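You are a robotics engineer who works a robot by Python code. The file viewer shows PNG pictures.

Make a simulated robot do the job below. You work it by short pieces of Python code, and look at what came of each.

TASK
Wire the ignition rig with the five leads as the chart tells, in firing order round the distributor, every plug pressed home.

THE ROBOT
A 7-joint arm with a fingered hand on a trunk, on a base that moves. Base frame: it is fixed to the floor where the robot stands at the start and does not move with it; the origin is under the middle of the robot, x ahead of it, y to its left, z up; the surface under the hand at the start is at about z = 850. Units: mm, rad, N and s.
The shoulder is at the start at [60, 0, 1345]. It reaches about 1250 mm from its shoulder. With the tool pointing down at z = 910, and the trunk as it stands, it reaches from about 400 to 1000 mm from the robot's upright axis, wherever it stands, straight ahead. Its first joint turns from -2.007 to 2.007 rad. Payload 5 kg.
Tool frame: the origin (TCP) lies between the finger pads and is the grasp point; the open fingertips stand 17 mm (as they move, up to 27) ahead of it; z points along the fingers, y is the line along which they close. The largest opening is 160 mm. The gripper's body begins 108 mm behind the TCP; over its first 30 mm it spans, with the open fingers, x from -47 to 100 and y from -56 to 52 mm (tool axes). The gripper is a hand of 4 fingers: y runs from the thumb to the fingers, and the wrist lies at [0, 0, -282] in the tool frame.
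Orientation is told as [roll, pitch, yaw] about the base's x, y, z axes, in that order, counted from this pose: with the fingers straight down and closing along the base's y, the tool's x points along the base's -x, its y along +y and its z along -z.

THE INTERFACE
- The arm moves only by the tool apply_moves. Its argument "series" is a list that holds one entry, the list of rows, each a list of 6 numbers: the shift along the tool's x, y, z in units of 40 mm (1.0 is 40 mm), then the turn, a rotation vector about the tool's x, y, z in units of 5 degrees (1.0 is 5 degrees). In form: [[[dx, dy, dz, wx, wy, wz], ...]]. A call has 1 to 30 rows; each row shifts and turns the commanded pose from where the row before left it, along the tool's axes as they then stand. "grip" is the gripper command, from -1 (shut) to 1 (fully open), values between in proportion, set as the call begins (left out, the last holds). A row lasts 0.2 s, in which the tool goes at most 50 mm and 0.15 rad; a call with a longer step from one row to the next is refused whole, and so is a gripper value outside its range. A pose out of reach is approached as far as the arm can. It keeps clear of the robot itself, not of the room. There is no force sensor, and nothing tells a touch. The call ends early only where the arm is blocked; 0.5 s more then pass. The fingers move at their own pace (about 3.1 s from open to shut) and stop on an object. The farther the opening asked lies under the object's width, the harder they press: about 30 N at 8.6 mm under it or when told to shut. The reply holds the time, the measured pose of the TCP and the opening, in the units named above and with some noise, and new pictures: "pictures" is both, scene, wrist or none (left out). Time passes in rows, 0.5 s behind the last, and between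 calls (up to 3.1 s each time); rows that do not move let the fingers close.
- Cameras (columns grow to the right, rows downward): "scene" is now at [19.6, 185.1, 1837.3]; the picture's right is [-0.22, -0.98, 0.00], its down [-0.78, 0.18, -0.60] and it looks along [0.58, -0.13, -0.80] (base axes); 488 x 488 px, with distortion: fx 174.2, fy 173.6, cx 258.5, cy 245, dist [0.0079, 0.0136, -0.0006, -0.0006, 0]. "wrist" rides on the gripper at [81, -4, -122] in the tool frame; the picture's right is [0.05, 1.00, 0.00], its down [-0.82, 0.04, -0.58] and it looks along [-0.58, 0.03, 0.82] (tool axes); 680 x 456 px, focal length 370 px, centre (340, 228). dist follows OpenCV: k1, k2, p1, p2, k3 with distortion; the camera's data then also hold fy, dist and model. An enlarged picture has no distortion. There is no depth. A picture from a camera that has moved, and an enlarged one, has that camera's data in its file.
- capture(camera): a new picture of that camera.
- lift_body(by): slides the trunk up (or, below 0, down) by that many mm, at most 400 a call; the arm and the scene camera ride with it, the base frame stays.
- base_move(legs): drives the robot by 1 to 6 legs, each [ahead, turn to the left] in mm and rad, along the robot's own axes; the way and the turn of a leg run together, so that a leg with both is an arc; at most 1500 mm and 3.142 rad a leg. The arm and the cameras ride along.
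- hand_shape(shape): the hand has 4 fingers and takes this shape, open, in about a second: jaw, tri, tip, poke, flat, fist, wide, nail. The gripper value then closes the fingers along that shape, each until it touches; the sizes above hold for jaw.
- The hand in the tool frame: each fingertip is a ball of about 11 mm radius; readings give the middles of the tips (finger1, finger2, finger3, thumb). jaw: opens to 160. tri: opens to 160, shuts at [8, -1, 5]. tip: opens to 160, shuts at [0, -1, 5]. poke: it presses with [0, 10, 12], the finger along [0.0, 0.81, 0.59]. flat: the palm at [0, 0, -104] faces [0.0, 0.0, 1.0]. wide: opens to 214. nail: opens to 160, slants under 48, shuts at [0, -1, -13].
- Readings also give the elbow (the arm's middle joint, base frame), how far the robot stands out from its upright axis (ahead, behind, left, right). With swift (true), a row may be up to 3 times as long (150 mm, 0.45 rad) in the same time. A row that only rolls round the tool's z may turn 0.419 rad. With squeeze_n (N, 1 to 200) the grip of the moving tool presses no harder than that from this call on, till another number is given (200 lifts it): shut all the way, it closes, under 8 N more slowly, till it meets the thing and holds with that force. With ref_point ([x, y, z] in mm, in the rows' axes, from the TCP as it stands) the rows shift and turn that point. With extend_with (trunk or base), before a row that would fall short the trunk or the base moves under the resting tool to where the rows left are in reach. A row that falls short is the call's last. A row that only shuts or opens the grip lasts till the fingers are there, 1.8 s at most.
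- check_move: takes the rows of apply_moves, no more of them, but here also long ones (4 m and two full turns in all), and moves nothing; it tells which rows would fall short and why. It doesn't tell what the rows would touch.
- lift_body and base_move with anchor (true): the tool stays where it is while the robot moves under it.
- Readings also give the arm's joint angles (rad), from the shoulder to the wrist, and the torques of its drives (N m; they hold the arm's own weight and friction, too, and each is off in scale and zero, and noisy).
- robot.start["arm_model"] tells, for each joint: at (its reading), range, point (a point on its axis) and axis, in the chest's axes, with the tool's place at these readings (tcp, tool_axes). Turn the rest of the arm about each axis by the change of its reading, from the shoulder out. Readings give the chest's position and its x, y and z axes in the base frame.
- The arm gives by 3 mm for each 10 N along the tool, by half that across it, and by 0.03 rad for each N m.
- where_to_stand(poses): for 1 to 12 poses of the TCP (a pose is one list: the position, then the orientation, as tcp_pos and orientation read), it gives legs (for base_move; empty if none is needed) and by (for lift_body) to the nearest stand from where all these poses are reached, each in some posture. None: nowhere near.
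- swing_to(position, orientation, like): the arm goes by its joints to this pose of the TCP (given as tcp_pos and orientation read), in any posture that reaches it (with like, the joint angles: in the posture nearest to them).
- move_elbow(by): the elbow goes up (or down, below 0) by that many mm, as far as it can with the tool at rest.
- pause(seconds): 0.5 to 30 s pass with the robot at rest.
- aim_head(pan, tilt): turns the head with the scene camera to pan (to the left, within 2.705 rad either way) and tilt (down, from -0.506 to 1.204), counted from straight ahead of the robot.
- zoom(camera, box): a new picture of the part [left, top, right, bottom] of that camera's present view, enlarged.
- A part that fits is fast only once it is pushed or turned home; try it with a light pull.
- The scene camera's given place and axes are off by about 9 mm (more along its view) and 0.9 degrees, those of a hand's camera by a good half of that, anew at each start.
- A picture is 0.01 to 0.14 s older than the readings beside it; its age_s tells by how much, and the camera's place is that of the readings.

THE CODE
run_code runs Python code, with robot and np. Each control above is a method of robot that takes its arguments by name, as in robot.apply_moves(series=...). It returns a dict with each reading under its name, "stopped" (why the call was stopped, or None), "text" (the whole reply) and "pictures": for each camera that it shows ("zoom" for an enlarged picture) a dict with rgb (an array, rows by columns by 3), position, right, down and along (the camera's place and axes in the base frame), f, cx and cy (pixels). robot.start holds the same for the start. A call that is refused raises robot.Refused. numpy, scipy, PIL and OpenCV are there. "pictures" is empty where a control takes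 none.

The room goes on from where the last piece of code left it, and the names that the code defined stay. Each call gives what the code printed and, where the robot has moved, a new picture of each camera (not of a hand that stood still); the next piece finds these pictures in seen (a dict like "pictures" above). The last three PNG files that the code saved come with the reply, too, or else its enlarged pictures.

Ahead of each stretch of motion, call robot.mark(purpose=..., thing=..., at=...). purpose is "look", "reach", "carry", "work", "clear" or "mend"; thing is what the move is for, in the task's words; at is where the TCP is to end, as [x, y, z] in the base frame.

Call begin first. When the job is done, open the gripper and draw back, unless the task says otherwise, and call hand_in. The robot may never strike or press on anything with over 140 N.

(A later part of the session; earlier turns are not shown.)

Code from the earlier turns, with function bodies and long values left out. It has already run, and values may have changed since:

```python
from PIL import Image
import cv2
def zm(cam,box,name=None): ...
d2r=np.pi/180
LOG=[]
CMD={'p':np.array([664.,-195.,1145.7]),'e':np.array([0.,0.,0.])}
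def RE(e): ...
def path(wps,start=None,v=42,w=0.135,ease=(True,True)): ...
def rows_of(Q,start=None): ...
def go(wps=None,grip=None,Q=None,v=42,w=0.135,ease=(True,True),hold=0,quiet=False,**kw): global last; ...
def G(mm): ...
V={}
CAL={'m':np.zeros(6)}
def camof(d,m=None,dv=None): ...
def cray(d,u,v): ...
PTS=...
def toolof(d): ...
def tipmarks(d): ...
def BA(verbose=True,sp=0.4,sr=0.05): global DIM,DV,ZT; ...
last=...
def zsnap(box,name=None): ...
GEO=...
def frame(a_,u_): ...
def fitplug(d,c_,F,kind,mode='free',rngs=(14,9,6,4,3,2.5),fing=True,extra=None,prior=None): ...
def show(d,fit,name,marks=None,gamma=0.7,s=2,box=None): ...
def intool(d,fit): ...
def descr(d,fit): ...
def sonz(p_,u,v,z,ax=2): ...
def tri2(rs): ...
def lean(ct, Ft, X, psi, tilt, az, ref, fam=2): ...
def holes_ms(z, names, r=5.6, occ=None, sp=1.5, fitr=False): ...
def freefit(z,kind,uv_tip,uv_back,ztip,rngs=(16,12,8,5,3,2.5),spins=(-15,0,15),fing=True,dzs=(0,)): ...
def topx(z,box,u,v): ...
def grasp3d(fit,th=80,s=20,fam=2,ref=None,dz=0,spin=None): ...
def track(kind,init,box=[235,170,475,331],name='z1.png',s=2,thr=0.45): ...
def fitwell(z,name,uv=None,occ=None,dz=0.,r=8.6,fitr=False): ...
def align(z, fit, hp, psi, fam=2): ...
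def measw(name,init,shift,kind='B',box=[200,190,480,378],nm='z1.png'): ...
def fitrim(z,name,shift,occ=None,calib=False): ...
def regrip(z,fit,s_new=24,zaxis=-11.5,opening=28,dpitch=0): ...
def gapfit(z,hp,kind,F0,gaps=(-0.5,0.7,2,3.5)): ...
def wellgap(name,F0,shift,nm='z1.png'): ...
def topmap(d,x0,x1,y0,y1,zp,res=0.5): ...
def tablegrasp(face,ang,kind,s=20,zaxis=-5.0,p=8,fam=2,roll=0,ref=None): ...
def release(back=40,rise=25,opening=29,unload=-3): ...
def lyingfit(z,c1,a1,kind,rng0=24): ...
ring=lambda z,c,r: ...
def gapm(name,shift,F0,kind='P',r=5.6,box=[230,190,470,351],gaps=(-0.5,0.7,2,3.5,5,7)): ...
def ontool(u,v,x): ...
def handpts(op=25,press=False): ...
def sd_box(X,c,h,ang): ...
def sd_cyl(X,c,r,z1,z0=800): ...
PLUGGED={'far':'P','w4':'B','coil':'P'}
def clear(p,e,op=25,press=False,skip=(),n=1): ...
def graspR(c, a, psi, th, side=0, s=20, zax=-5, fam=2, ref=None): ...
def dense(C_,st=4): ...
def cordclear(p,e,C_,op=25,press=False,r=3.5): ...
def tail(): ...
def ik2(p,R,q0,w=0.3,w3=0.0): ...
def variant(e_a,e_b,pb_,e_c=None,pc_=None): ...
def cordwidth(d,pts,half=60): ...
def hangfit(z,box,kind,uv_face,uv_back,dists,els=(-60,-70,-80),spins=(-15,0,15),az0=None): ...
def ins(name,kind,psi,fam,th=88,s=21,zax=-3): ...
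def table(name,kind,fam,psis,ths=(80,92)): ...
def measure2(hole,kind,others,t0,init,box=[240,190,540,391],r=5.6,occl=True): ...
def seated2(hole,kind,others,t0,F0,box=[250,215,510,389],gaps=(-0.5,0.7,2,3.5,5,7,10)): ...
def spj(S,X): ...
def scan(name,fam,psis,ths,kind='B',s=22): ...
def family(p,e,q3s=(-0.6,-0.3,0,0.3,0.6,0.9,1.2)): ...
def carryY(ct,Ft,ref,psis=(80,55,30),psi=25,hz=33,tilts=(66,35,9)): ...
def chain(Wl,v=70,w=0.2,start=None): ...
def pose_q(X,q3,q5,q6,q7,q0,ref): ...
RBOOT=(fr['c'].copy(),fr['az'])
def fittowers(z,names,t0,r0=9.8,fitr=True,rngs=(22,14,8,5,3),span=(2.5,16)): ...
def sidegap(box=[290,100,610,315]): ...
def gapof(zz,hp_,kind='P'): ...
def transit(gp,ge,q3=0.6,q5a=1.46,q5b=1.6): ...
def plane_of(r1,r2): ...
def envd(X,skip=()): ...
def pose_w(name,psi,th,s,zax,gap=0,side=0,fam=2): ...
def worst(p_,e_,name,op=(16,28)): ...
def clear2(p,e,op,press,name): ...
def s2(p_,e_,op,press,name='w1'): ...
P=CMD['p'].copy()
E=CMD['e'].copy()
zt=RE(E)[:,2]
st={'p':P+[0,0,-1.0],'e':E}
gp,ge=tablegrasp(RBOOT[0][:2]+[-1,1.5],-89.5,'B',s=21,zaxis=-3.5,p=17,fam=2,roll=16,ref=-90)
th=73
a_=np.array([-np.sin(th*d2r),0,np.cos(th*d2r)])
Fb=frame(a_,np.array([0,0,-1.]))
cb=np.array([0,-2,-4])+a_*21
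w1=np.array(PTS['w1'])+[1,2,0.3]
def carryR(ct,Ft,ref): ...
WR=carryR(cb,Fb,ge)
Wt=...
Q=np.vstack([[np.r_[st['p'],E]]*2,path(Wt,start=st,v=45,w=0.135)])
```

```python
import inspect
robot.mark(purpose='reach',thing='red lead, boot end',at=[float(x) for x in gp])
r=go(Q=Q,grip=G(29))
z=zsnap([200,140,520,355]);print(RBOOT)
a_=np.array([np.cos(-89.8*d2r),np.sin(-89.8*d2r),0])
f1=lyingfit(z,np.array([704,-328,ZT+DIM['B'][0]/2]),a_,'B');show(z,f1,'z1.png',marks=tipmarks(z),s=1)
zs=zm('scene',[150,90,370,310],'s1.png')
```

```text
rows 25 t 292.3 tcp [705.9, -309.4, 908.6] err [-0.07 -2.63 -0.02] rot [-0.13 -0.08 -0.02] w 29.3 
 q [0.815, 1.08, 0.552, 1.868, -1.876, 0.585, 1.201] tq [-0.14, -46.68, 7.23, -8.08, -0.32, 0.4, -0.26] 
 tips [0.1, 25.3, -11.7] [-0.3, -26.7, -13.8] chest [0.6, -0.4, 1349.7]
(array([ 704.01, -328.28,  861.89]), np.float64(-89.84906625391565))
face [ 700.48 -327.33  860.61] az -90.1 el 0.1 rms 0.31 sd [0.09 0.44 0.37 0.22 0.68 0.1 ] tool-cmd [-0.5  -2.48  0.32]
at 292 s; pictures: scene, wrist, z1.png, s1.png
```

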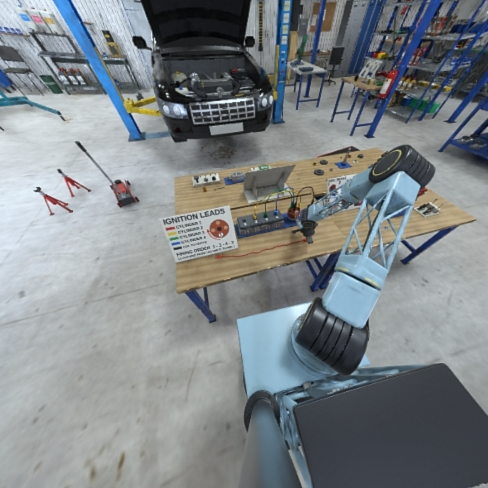

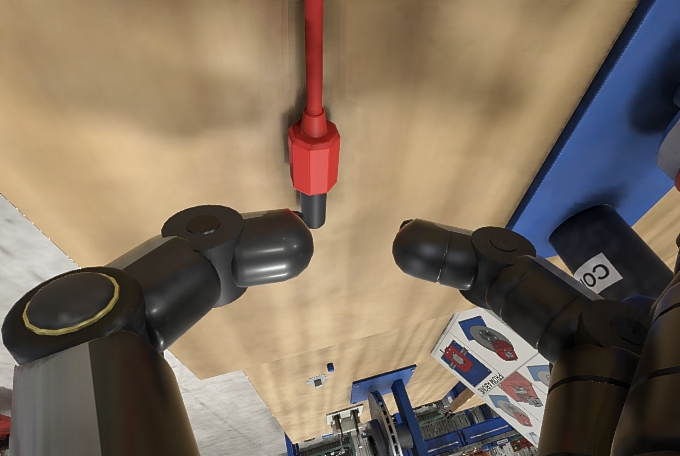

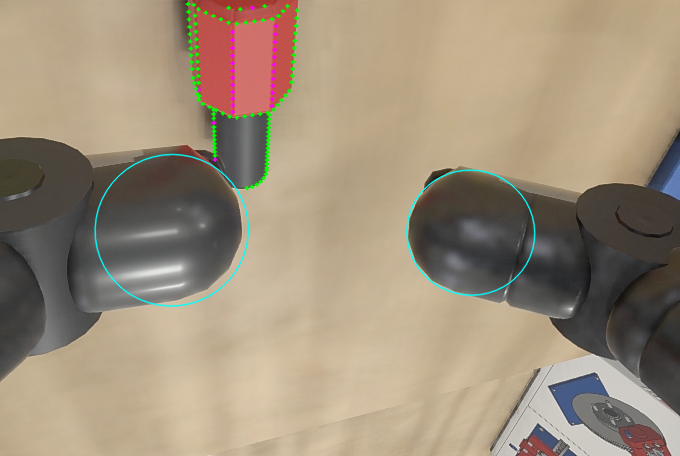

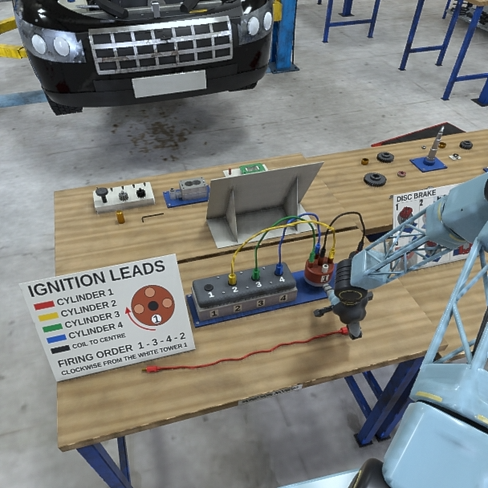

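```python
z=zsnap([190,85,440,253])
f1=lyingfit(z,f1['c'],f1['F'][:,2],'B');show(z,f1,'z1.png',s=1)
print(f1['F'], DIM, GEO['B'])
o,C=camof(z)
# slide along the view ray to the true lying height
cz=ZT+DIM['B'][0]/2;c2=o+(f1['c']-o)*(cz-o[2])/(f1['c'][2]-o[2]);print('at lying height',c2)
print(last['tcp_pos'],CMD)
```

```text
face [ 700.35 -326.67  861.17] az -90.1 el -0.1 rms 0.35 sd [0.05 0.22 0.19 0.17 0.46 0.08] tool-cmd [-0.5  -2.48  0.32]
[[-0.01 -1.   -0.  ]
 [-0.    0.   -1.  ]
 [ 1.   -0.01 -0.  ]] {'P': array([16.63, 28.  , 16.  ]), 'B': array([22.17, 28.  , 35.  ])} {'Rc': 12.0, 'L': 28.0, 'ch': 2.0, 'Rb': 10.0, 'r': 7.0, 'Ls': 35.0, 'tc': 2.0, 'r1': 5.5, 'r2': 4.2, 'Lr': 40.0}
at lying height [ 700.34 -326.63  861.21]
[705.9, -309.4, 908.6] {'p': array([ 705.97, -306.77,  908.62]), 'e': array([-89.5, -17. ,  16. ])}
at 292 s; pictures: z1.png
```

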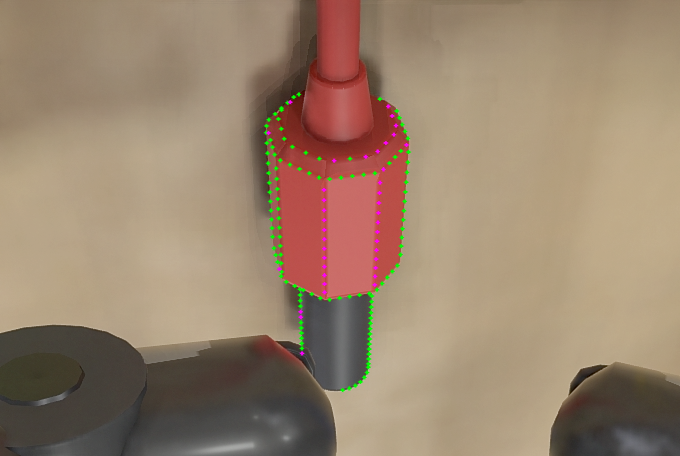

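```python
RB=f1
off=toolof(z)[0]-CMD['p']
for roll,zax in [(16,-3.5),(14,-3.5),(16,-3.0),(18,-3)]:
    gp_,ge_=tablegrasp(RB['c'],RB['az'],'B',s=21,zaxis=zax,p=17,fam=2,roll=roll)
    T=np.array(last['fingertips']);X=gp_+T@RE(ge_).T
    print(roll,zax,gp_,ge_,'tip bottoms over bench',np.round(X[:,2]-ZT-np.array([11,11,11,13]),1), 'tips x',np.round(X[[1,3],0]-RB['c'][0],1))
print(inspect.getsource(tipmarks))
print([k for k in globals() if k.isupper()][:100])
```

```text
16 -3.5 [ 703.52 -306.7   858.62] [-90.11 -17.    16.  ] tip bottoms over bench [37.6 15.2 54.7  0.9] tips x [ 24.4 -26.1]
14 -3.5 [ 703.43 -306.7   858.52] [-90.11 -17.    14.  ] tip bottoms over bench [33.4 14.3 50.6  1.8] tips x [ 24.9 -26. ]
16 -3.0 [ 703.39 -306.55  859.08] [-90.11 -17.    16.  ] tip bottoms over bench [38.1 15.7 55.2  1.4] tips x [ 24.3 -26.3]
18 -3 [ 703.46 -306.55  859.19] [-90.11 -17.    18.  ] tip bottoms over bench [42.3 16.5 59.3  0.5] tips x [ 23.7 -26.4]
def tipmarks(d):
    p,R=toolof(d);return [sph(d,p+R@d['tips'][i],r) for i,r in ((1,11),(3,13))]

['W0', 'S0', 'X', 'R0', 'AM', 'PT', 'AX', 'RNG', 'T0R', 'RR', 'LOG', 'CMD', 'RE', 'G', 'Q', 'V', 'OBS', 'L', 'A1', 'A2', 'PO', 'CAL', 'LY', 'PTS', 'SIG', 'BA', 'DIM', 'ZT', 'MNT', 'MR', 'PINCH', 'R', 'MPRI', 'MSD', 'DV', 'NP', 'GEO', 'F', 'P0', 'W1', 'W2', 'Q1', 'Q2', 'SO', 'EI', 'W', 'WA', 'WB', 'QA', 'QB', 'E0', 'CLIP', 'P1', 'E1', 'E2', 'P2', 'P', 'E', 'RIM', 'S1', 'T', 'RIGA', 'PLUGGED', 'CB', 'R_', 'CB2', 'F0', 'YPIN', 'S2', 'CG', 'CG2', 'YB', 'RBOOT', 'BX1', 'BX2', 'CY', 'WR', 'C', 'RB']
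at 292 s; pictures: none, as the robot has not moved
```

```python
gp,ge=tablegrasp(RB['c'],RB['az'],'B',s=21,zaxis=-3.2,p=17,fam=2,roll=15.5)
gc=gp-off
r=go([(gc+[0,0,30],ge),(gc,ge)],v=22)
z=zsnap([225,180,485,354]);p,R=toolof(z)
f1=fitplug(z,RB['c'],RB['F'],'B',rngs=(9,6,4,3,2.5));descr(z,f1);print(f1['c'],'tool-target',p-gp);show(z,f1,'z1.png',marks=tipmarks(z),s=1)
```

```text
rows 5 t 293.7 tcp [704.3, -308.5, 859.8] err [ 0.38 -4.37  1.24] rot [-0.03 -0.09  0.1 ] w 29.3 
 q [0.801, 1.173, 0.536, 1.824, -1.955, 0.606, 1.264] tq [0.03, -47.31, 7.38, -6.46, -0.45, 0.27, -0.09] 
 tips [0.1, 25.3, -11.7] [-0.3, -26.7, -13.8] chest [0.1, -0.4, 1348.6]
in tool: face [-20.24  -1.75   3.13] tip [-53.65  -1.68  13.54] theta 72.7 side 0.1 rms 0.24 sd [0.04 0.18 0.1  0.09 0.35 0.05]
[ 700.63 -327.98  861.64] tool-target [-0.31 -1.11  0.38]
at 294 s; pictures: scene, wrist, z1.png
```

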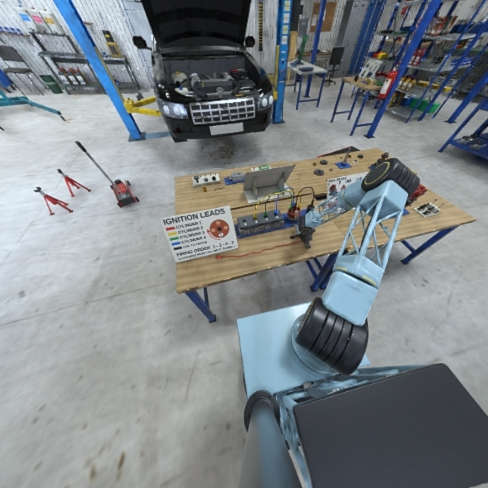

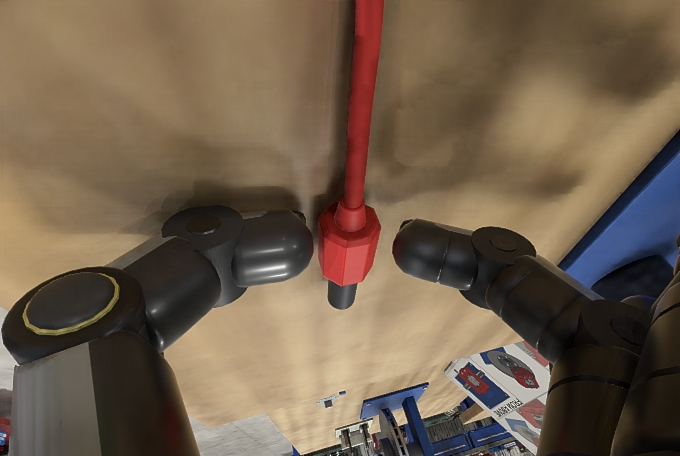

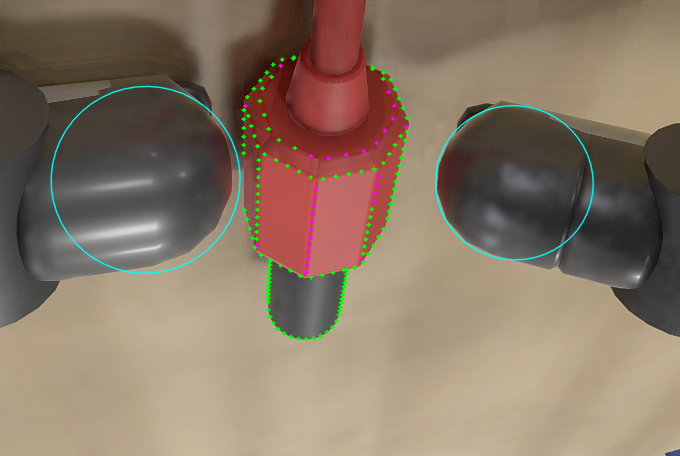

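```python
ct,Ft=intool(z,f1);P=CMD['p'].copy();E=CMD['e'].copy()
robot.mark(purpose='carry',thing='red lead, boot to the well of cylinder 1',at=[float(x) for x in P+[0,0,50]])
Qc=[np.r_[P,E]]*5+[np.r_[P+[0,0,h],E] for h in (5,14,27,41,50)]
r=go(Q=np.array(Qc),grip=-1,squeeze_n=8)
z,f1=track('B',(ct,Ft),box=[225,180,485,354],s=1);ct,Ft=intool(z,f1);print(Ft)
```

```text
rows 10 t 297.2 tcp [705.1, -304.8, 908.2] err [ 1.18 -0.67 -0.36] rot [-0.03 -0.09  0.1 ] w 15.4 
 q [0.805, 1.08, 0.548, 1.868, -1.859, 0.59, 1.203] tq [-1.1, -46.39, 6.76, -8.02, -0.37, 0.44, -0.17] 
 tips [-0.1, 18.2, -11.3] [-0.2, -20.6, -14.0] chest [0.2, -0.4, 1348.6]
in tool: face [-20.15  -1.94   2.58] tip [-53.83  -3.45  11.98] theta 74.4 side -2.5 rms 0.30 sd [0.05 0.21 0.12 0.11 0.46 0.07]
 pinch at s=20.9 axis z=-3.1 width 15.4
[[-0.27 -0.02 -0.96]
 [ 0.22 -0.97 -0.04]
 [-0.94 -0.22  0.27]]
at 297 s; pictures: scene, wrist, z1.png
```

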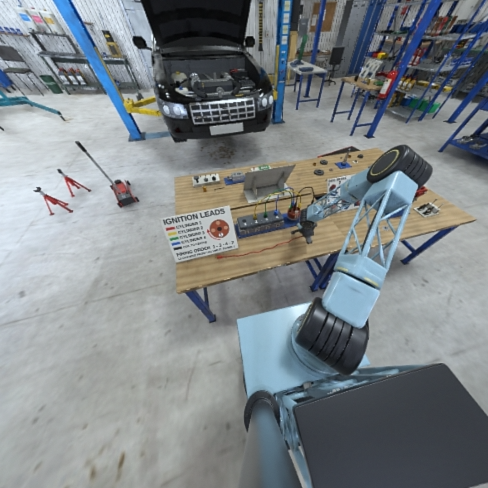

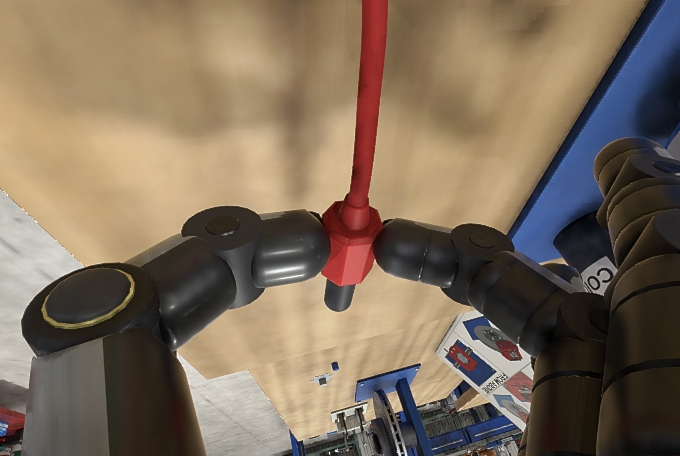

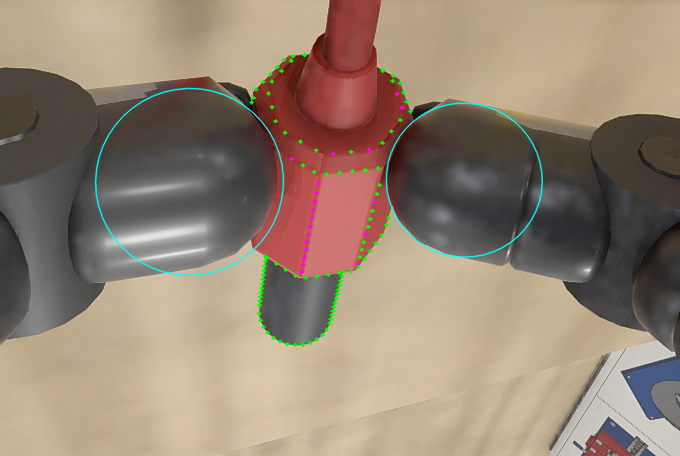

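```python
Wc=carryR(ct,Ft,CMD['e'])
for p_,e_ in Wc: print(np.round(p_),np.round(e_,1))
st=CMD
print(chain(Wc,v=80,w=0.2))
Qa=path(Wc,v=40,w=0.13);print(len(Qa))
print(np.round(Qa,0))
```

```text
[ 705. -316. 1114.] [-87.2 -25.7   1.5]
[ 696. -326. 1335.] [-102.5  -20.6   -0.2]
[ 680. -316. 1420.] [-163.6   -5.7  -24.3]
[ 725. -251. 1418.] [-194.7   40.   -52.3]
[ 800.  -83. 1306.] [-186.7   79.1  -32.2]
[ 864.   57. 1110.] [-187.9   76.1   -7.4]
[ 913.   94. 1023.] [-188.    74.4    2.5]
(27, 'every row is in reach')
48
[[ 704. -305.  922.  -90.  -18.   14.]
 [ 705. -307.  950.  -89.  -20.   12.]
 [ 705. -309.  989.  -88.  -22.    8.]
 [ 705. -311. 1029.  -87.  -24.    5.]
 [ 705. -313. 1068.  -87.  -25.    3.]
 [ 705. -315. 1107.  -87.  -26.    2.]
 [ 705. -317. 1147.  -88.  -26.    1.]
 [ 704. -319. 1186.  -89.  -25.    1.]
 [ 703. -321. 1225.  -91.  -24.    1.]
 [ 701. -323. 1265.  -94.  -23.    1.]
 [ 699. -325. 1304.  -98.  -22.    0.]
 [ 696. -326. 1340. -104.  -20.   -0.]
 [ 693. -326. 1359. -111.  -19.   -2.]
 [ 691. -325. 1373. -117.  -17.   -4.]
 [ 689. -324. 1384. -124.  -16.   -7.]
 [ 687. -324. 1394. -131.  -15.   -9.]
 [ 685. -323. 1401. -137.  -14.  -12.]
 [ 683. -321. 1408. -144.  -12.  -14.]
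 [ 682. -320. 1413. -150.  -11.  -17.]
 [ 681. -319. 1417. -156.   -9.  -20.]
 [ 680. -317. 1419. -161.   -7.  -23.]
 [ 680. -315. 1420. -166.   -4.  -26.]
 [ 682. -312. 1420. -171.   -1.  -30.]
 [ 684. -308. 1420. -175.    3.  -33.]
 [ 687. -304. 1419. -179.    6.  -36.]
 [ 691. -300. 1419. -182.   10.  -39.]
 [ 695. -294. 1419. -185.   14.  -43.]
 [ 700. -288. 1419. -188.   19.  -45.]
 [ 705. -281. 1419. -191.   23.  -48.]
 [ 711. -272. 1418. -193.   29.  -50.]
 [ 718. -261. 1418. -194.   35.  -52.]
 [ 727. -247. 1417. -195.   42.  -52.]
 [ 738. -226. 1408. -194.   50.  -50.]
 [ 749. -199. 1393. -192.   57.  -48.]
 [ 762. -171. 1374. -190.   65.  -44.]
 [ 775. -140. 1353. -189.   72.  -40.]
 [ 787. -111. 1330. -187.   77.  -36.]
 [ 800.  -82. 1306. -187.   79.  -32.]
 [ 811.  -56. 1279. -187.   79.  -28.]
 [ 820.  -32. 1249. -187.   79.  -24.]
 [ 829.   -9. 1218. -187.   78.  -20.]
 [ 838.   13. 1187. -188.   78.  -16.]
 [ 847.   33. 1154. -188.   77.  -13.]
 [ 859.   51. 1121. -188.   76.   -9.]
 [ 874.   68. 1089. -188.   76.   -5.]
 [ 892.   82. 1057. -188.   75.   -1.]
 [ 906.   90. 1034. -188.   75.    1.]
 [ 913.   94. 1023. -188.   74.    2.]]
at 297 s; pictures: scene, wrist
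```

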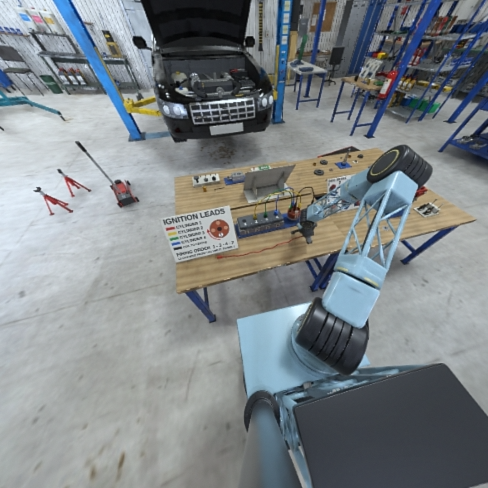

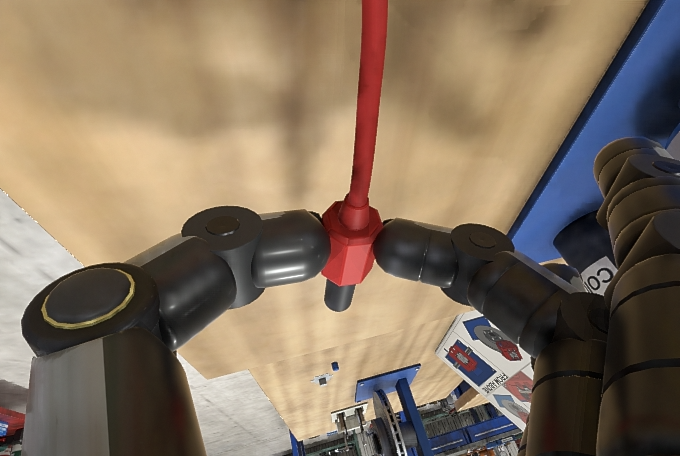

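```python
robot.mark(purpose='carry',thing='red lead, boot to the well of cylinder 1',at=[float(x) for x in Wc[-1][0]])
Q1_=Qa[:22].copy()
Q1_=np.vstack([0.5*(np.r_[CMD['p'],CMD['e']]+Q1_[0]),Q1_])
r=go(Q=Q1_,grip=-1,squeeze_n=25)
z,f1=track('B',(ct,Ft),box=[225,180,485,354],s=1)
zs=zm('scene',[190,90,390,290],'s1.png')
```

```text
rows 23 t 302.4 tcp [680.3, -315.8, 1420.4] err [-0.02 -1.01  0.69] rot [ 0.14 -0.04  0.17] w 13.7 
 q [0.962, 0.752, 0.757, 1.119, -0.133, 1.74, 1.035] tq [0.19, -46.19, 6.63, -16.36, 0.5, 0.48, -0.3] 
 tips [-0.1, 17.2, -11.5] [-0.3, -21.3, -12.8] chest [0.1, -0.3, 1348.1]
in tool: face [-20.76  -1.97   2.91] tip [-54.83  -3.5   10.78] theta 77.0 side -2.5 rms 0.24 sd [0.19 0.03 0.16 0.41 0.12 0.08]
 pinch at s=21.3 axis z=-1.9 width 13.7
at 303 s; pictures: scene, wrist, z1.png, s1.png
```

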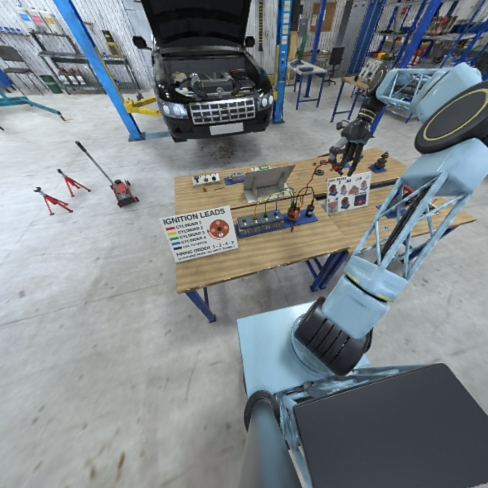

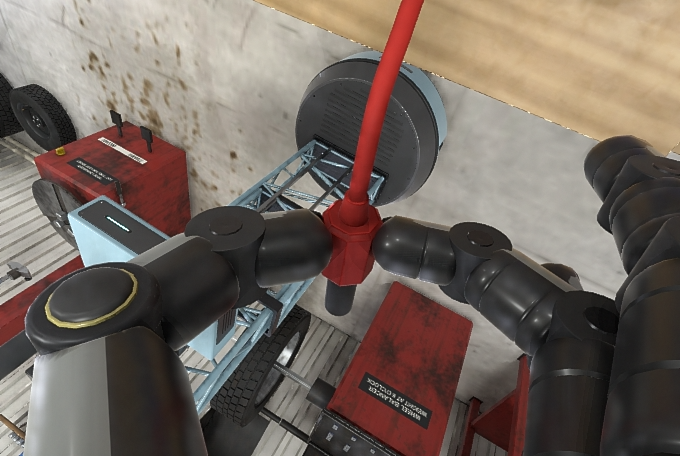

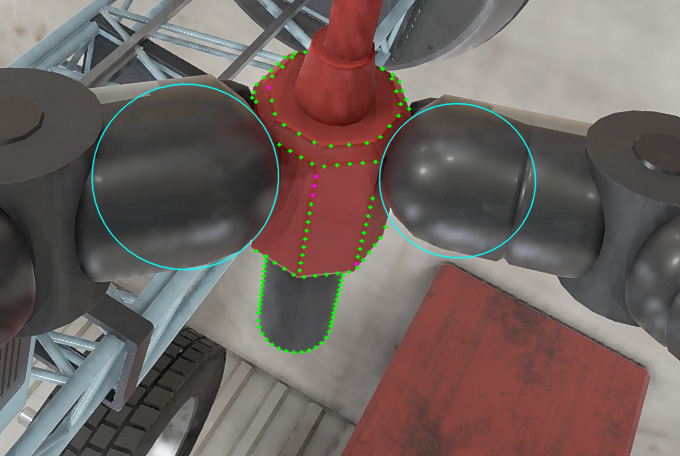

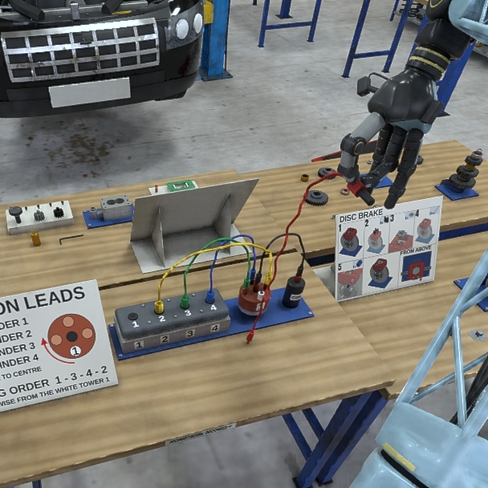

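```python
zs=zm('scene',[270,170,340,240],'s1.png')
```

```text
at 303 s; pictures: s1.png
```

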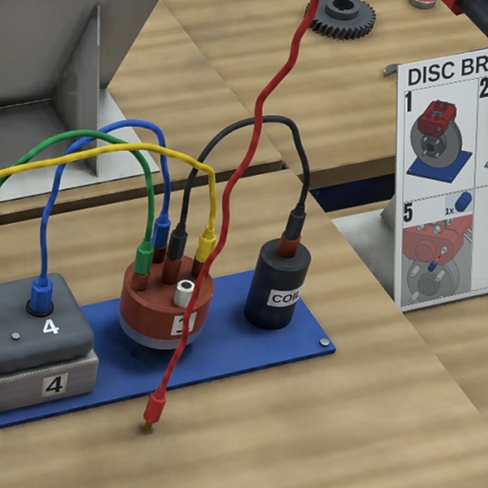

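```python
for zz in (ZT,ZT+20,ZT+40): print(zz,sonz(zs,147,432,zz))
print('back of body', [np.round(sonz(zs,157,397,ZT+h)) for h in (20,30,40,50,60)])
ct,Ft=intool(z,f1);print(f1['c'],f1['F'][:,2])
zs=zm('scene',[280,215,310,245],'s2.png')
```

```text
850.1218563705869 [ 804.62 -241.42  850.12]
870.1218563705869 [ 788.79 -232.82  870.12]
890.1218563705869 [ 772.95 -224.21  890.12]
back of body [array([ 834., -260.,  870.]), array([ 826., -256.,  880.]), array([ 818., -251.,  890.]), array([ 809., -247.,  900.]), array([ 801., -242.,  910.])]
[ 660.27 -318.59 1421.04] [-0.98 -0.13 -0.12]
at 303 s; pictures: s2.png
```

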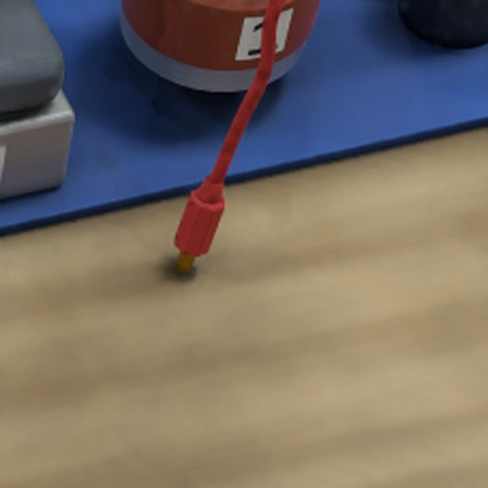

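```python
def carryR2(ct,Ft,ref):
    W=[]
    for X,ps,tilt,az in [((672,-275,1412),2,62,-65),((785,-90,1290),-8,35,-105),((862,62,1090),-8,10,-108),(w1+[0,0,54],-8,0,-108)]:
        p_,e_=lean(ct,Ft,np.array(X,float),ps,tilt,az,ref);ref=e_;W.append((p_,e_))
    return W
Wc=carryR2(ct,Ft,CMD['e']);st=CMD
for p_,e_ in Wc: print(np.round(p_),np.round(e_,1))
print(chain(Wc,v=60,w=0.15))
Qa=path(Wc[:1],v=40,w=0.12);print(np.round(Qa))
for q in Qa:
    R_=RE(q[3:]);print(np.round(q[:3]+R_@(ct-Ft[:,2]*90)))
print(w1)
```

```text
[ 681. -292. 1420.] [-194.7   42.6  -52.3]
[ 784. -103. 1307.] [-186.7   81.7  -32.2]
[ 863.   57. 1111.] [-187.9   78.7   -7.4]
[ 912.   94. 1024.] [-188.    77.     2.5]
(21, 'every row is in reach')
[[ 680. -314. 1420. -167.   -2.  -27.]
 [ 680. -313. 1420. -169.    1.  -29.]
 [ 681. -310. 1420. -172.    5.  -31.]
 [ 681. -308. 1420. -174.    9.  -34.]
 [ 681. -306. 1420. -177.   14.  -36.]
 [ 681. -304. 1420. -180.   18.  -38.]
 [ 681. -302. 1420. -182.   22.  -41.]
 [ 681. -300. 1420. -185.   26.  -43.]
 [ 681. -298. 1420. -187.   30.  -45.]
 [ 681. -296. 1420. -190.   34.  -48.]
 [ 681. -294. 1420. -192.   38.  -50.]
 [ 681. -293. 1420. -194.   41.  -52.]
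 [ 681. -292. 1420. -195.   43.  -52.]]
[ 748. -307. 1432.]
[ 748. -310. 1435.]
[ 747. -315. 1439.]
[ 745. -319. 1442.]
[ 743. -324. 1445.]
[ 739. -328. 1448.]
[ 735. -332. 1450.]
[ 731. -336. 1452.]
[ 725. -340. 1453.]
[ 719. -343. 1454.]
[ 713. -345. 1454.]
[ 708. -347. 1454.]
[ 706. -347. 1454.]
[910.26  95.61 949.12]
at 303 s; pictures: scene, wrist
```

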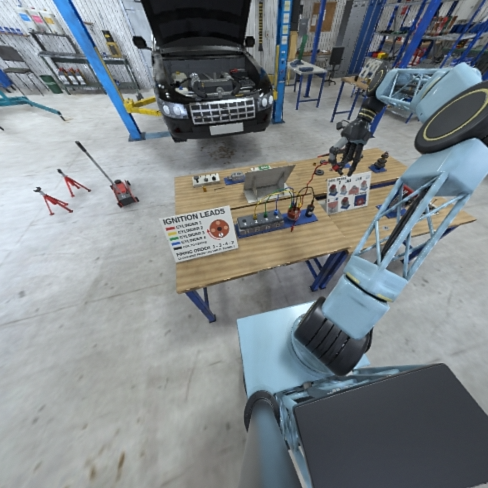

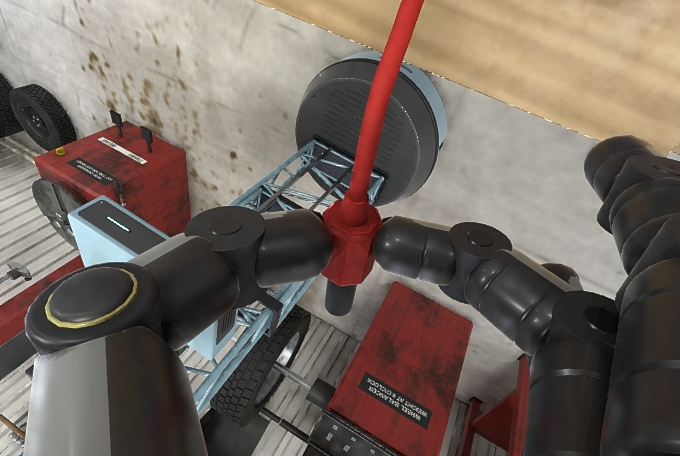

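```python
def carryR2(ct,Ft,ref,k=0):
    W=[]
    for X,ps,tilt,az in [((665,-255,1410),2,62,-65),((735,-120,1290),-8,35,-105),((850,52,1100),-8,10,-108),(w1+[0,0,54],-8,0,-108)][k:]:
        p_,e_=lean(ct,Ft,np.array(X,float),ps,tilt,az,ref);ref=e_;W.append((p_,e_))
    return W
Wc=carryR2(ct,Ft,CMD['e']);st=CMD
n_,t_=chain(Wc,v=60,w=0.15);print(n_,t_)
if 'every row' in t_:
    r=go(Wc[:2],v=30,w=0.12)
    z,f1=track('B',(ct,Ft),box=[225,180,485,354],s=1)
    zs=zm('scene',[230,140,360,270],'s1.png')
```

```text
21 every row is in reach
rows 20 t 308.8 tcp [734.9, -135.5, 1305.2] err [ 1.3  -2.73 -1.48] rot [0.06 0.11 0.03] w 11.2 
 q [1.435, 1.518, 1.529, 2.438, 0.106, -1.035, 0.572] tq [0.34, -34.18, 13.69, -1.23, -1.52, -0.17, -0.34] 
 tips [-0.1, 17.2, -11.5] [-0.5, -20.0, -12.7] chest [0.7, -0.3, 1347.7]
in tool: face [-22.11  -1.58  -2.56] tip [-56.94  -2.32  -5.9 ] theta 95.5 side -1.2 rms 0.32 sd [0.18 0.09 0.2  0.08 0.22 0.29]
 pinch at s=22.2 axis z=-0.4 width 11.2
at 310 s; pictures: scene, wrist, z1.png, s1.png
```

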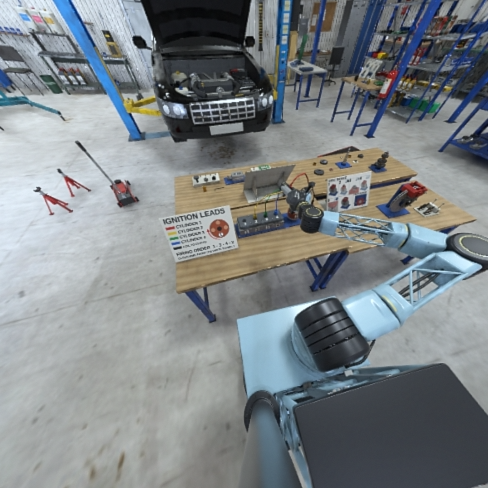

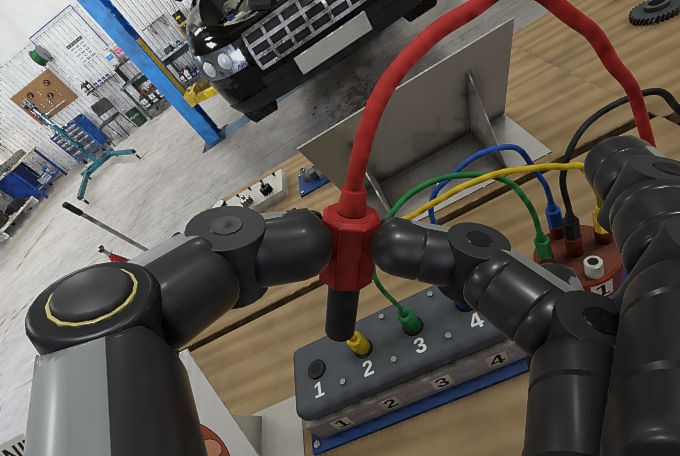

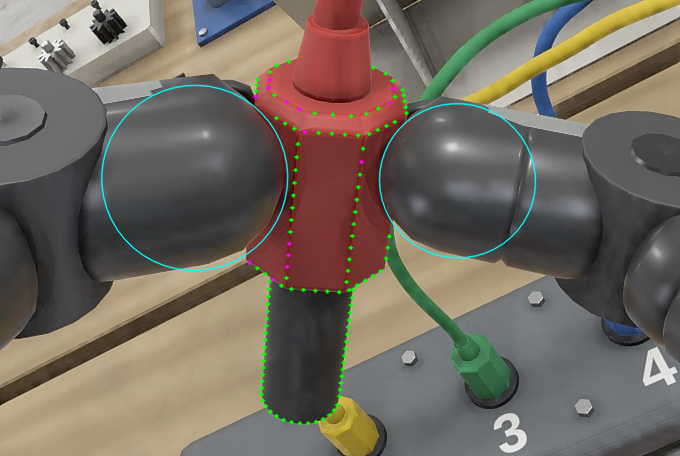

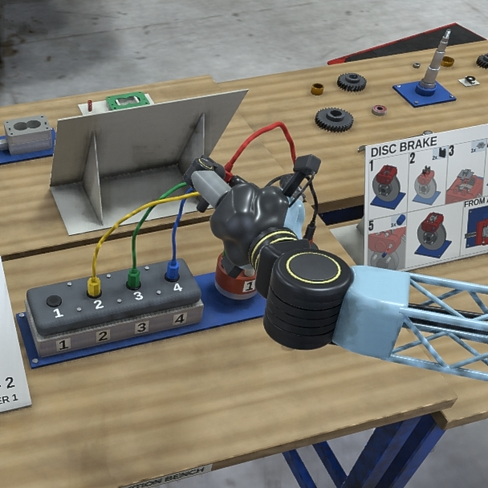

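```python
ct,Ft=intool(z,f1);print(f1['c'],f1['F'][:,2],Ft)
zs=zm('scene',[280,165,340,245],'s1.png')
zw=zsnap([0,0,680,456]);zw2=zsnap([480,100,680,456]);Image.fromarray(zw2['rgb']).save('z2.png')
def redpts(d):
    a=d['rgb'].astype(float);m=(a[...,0]>90)&(a[...,0]>2.0*a[...,1])&(a[...,0]>1.9*a[...,2]);return m
for uv in [(400,70),(450,25),(560,12),(600,50),(630,90),(648,140)]:
    o,x=cray(zw,*uv);X=o+np.outer(np.arange(100,700,50),x/np.linalg.norm(x));print(uv);print(np.round(np.c_[X,spj(zs,X)]).astype(int).tolist())
```

```text
[ 728.65 -121.2  1288.82] [-0.18  0.56 -0.81] [[ 0.1   0.02 -1.  ]
 [-0.02 -1.   -0.02]
 [-1.    0.02 -0.1 ]]
(400, 70)
[[714, -174, 1360, 179, 86], [761, -177, 1342, 158, 75], [807, -180, 1323, 139, 65], [853, -183, 1304, 122, 55], [899, -186, 1286, 107, 47], [946, -189, 1267, 92, 39], [992, -192, 1248, 79, 32], [1038, -195, 1229, 67, 25], [1085, -198, 1211, 55, 19], [1131, -201, 1192, 44, 13], [1177, -204, 1173, 34, 8], [1223, -207, 1155, 25, 3]]
(450, 25)
[[714, -188, 1364, 196, 80], [760, -198, 1347, 183, 66], [806, -208, 1330, 171, 54], [852, -218, 1313, 160, 43], [898, -228, 1296, 150, 32], [944, -238, 1279, 141, 23], [990, -248, 1262, 132, 14], [1035, -258, 1245, 124, 6], [1081, -268, 1228, 117, -2], [1127, -278, 1211, 110, -9], [1173, -288, 1194, 104, -16], [1219, -298, 1177, 98, -22]]
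(560, 12)
[[705, -207, 1358, 221, 90], [746, -227, 1337, 219, 81], [788, -246, 1317, 217, 73], [829, -266, 1297, 215, 65], [870, -285, 1277, 213, 58], [912, -305, 1257, 211, 51], [953, -324, 1237, 210, 45], [995, -344, 1217, 208, 40], [1036, -363, 1197, 207, 35], [1077, -383, 1176, 206, 30], [1119, -402, 1156, 205, 26], [1160, -422, 1136, 204, 21]]
(600, 50)
[[698, -211, 1349, 226, 104], [736, -232, 1325, 226, 100], [774, -253, 1300, 226, 97], [812, -274, 1276, 225, 94], [851, -296, 1251, 225, 92], [889, -317, 1227, 225, 90], [927, -338, 1202, 225, 87], [965, -359, 1178, 225, 85], [1003, -381, 1154, 225, 83], [1041, -402, 1129, 224, 82], [1079, -423, 1105, 224, 80], [1117, -444, 1080, 224, 79]]
(630, 90)
[[692, -212, 1341, 229, 117], [727, -234, 1313, 230, 119], [761, -256, 1285, 231, 120], [796, -278, 1256, 231, 122], [831, -300, 1228, 232, 124], [866, -322, 1200, 233, 125], [901, -344, 1171, 233, 126], [936, -366, 1143, 234, 127], [971, -388, 1115, 234, 129], [1006, -410, 1086, 235, 130], [1040, -432, 1058, 235, 130], [1075, -454, 1030, 236, 131]]
(648, 140)
[[685, -211, 1333, 229, 131], [716, -233, 1300, 229, 139], [748, -254, 1268, 230, 146], [779, -275, 1236, 231, 152], [811, -297, 1203, 231, 158], [842, -318, 1171, 232, 164], [873, -340, 1138, 233, 169], [905, -361, 1106, 233, 173], [936, -382, 1073, 233, 177], [968, -404, 1041, 234, 181], [999, -425, 1008, 234, 185], [1031, -447, 976, 235, 188]]
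at 310 s; pictures: s1.png, z2.png
```

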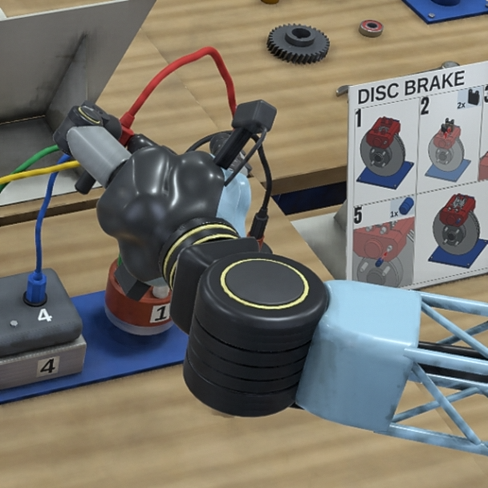

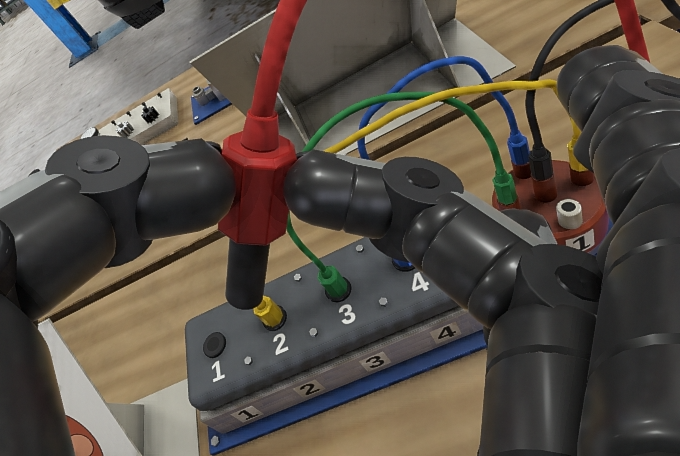

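```python
print('pin shadow',sonz(zs,225,414,ZT))
for th in (75,85,95,100):
  for psi in (-4,-8,-12):
    print(th,psi,[ (g,clear2(*pose_w('w1',psi,th,22,-0.5,gap=g),12,True,'w1')) for g in (54,36,22)])
```

```text
pin shadow [ 767.04 -353.08  850.12]
75 -4 [(54, ((-1.6, 'chart', 'th1'), (1, 'w2'))), (36, ((-1.2, 'plug_w2', 'sp-300'), (1, 'w2'))), (22, ((-1.2, 'plug_w2', 'sp-300'), (1, 'w2')))]
75 -8 [(54, ((-2.8, 'chart', 'th1'), (4, 'w2'))), (36, ((0.2, 'chart', 'th2'), (4, 'w2'))), (22, ((2.8, 'chart', 'th2'), (4, 'w2')))]
75 -12 [(54, ((-4.4, 'chart', 'th2'), (7, 'w2'))), (36, ((-1.6, 'chart', 'th2'), (7, 'w2'))), (22, ((0.5, 'chart', 'th2'), (7, 'w2')))]
85 -4 [(54, ((-0.8, 'chart', 'th1'), (3, 'w2'))), (36, ((-3.9, 'plug_w2', 'sp-300'), (3, 'w2'))), (22, ((-3.9, 'plug_w2', 'sp-300'), (3, 'w2')))]
85 -8 [(54, ((-1.5, 'chart', 'th2'), (6, 'w2'))), (36, ((-0.3, 'plug_w2', 'sp-300'), (6, 'w2'))), (22, ((-0.3, 'plug_w2', 'sp-300'), (6, 'w2')))]
85 -12 [(54, ((-3.6, 'chart', 'th2'), (9, 'w2'))), (36, ((-1.1, 'chart', 'th2'), (9, 'w2'))), (22, ((1.0, 'chart', 'th2'), (9, 'w2')))]
95 -4 [(54, ((1.7, 'chart', 'th1'), (3, 'w2'))), (36, ((-5.7, 'plug_w2', 'sp-300'), (3, 'w2'))), (22, ((-5.7, 'plug_w2', 'sp-300'), (3, 'w2')))]
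95 -8 [(54, ((0.0, 'chart', 'th2'), (6, 'w2'))), (36, ((-2.9, 'plug_w2', 'sp-300'), (6, 'w2'))), (22, ((-2.9, 'plug_w2', 'sp-300'), (6, 'w2')))]
95 -12 [(54, ((-1.8, 'chart', 'th2'), (9, 'w2'))), (36, ((1.0, 'plug_w2', 'sp-300'), (9, 'w2'))), (22, ((1.0, 'plug_w2', 'sp-300'), (9, 'w2')))]
100 -4 [(54, ((1.5, 'plug_w2', 'sp-300'), (2, 'w2'))), (36, ((-6.7, 'plug_w2', 'sp-300'), (2, 'w2'))), (22, ((-6.7, 'plug_w2', 'sp-300'), (2, 'w2')))]
100 -8 [(54, ((1.9, 'chart', 'th2'), (5, 'w2'))), (36, ((-3.7, 'plug_w2', 'sp-300'), (5, 'w2'))), (22, ((-3.8, 'plug_w2', 'sp-300'), (5, 'w2')))]
100 -12 [(54, ((-0.4, 'chart', 'th2'), (8, 'w2'))), (36, ((-0.3, 'plug_w2', 'sp-300'), (8, 'w2'))), (22, ((-0.4, 'plug_w2', 'sp-300'), (8, 'w2')))]
at 310 s; pictures: none, as the robot has not moved
```

```python
zs=zm('scene',[282,176,314,208],None)
p,R=toolof(zw);Pp,Rr,Nn=handpts(last['grip_width'],True);X=p+Pp@R.T
im=cv2.resize(np.ascontiguousarray((255*(zs['rgb']/255.)**0.7).astype(np.uint8)),None,fx=2,fy=2,interpolation=cv2.INTER_CUBIC)
Image.fromarray(im).save('s0.png')
o,C=camof(zs,CAL['s'])
for x,r_,n in zip(X,Rr,Nn):
    if n[:2] in('th',):
        uv=spj(zs,x)[0]*2;rad=r_*zs['f']/((x-o)@C)[2]*2;cv2.circle(im,(int(uv[0]),int(uv[1])),int(rad),(0,255,255),1,cv2.LINE_AA)
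for x in (f1['c'],f1['c']-28*f1['F'][:,2],f1['c']-40*f1['F'][:,2]):
    uv=spj(zs,x)[0]*2;cv2.drawMarker(im,(int(uv[0]),int(uv[1])),(0,255,0),cv2.MARKER_CROSS,14,1)
Image.fromarray(im).save('s1.png')
print('scene cam in tool',R.T@(o-p))
zt=zsnap([0,180,340,408]);show(zt,None,'z1.png',s=1.5)
```

```text
scene cam in tool [ 218.68 -495.88 -795.54]
at 310 s; pictures: s0.png, s1.png, z1.png
```

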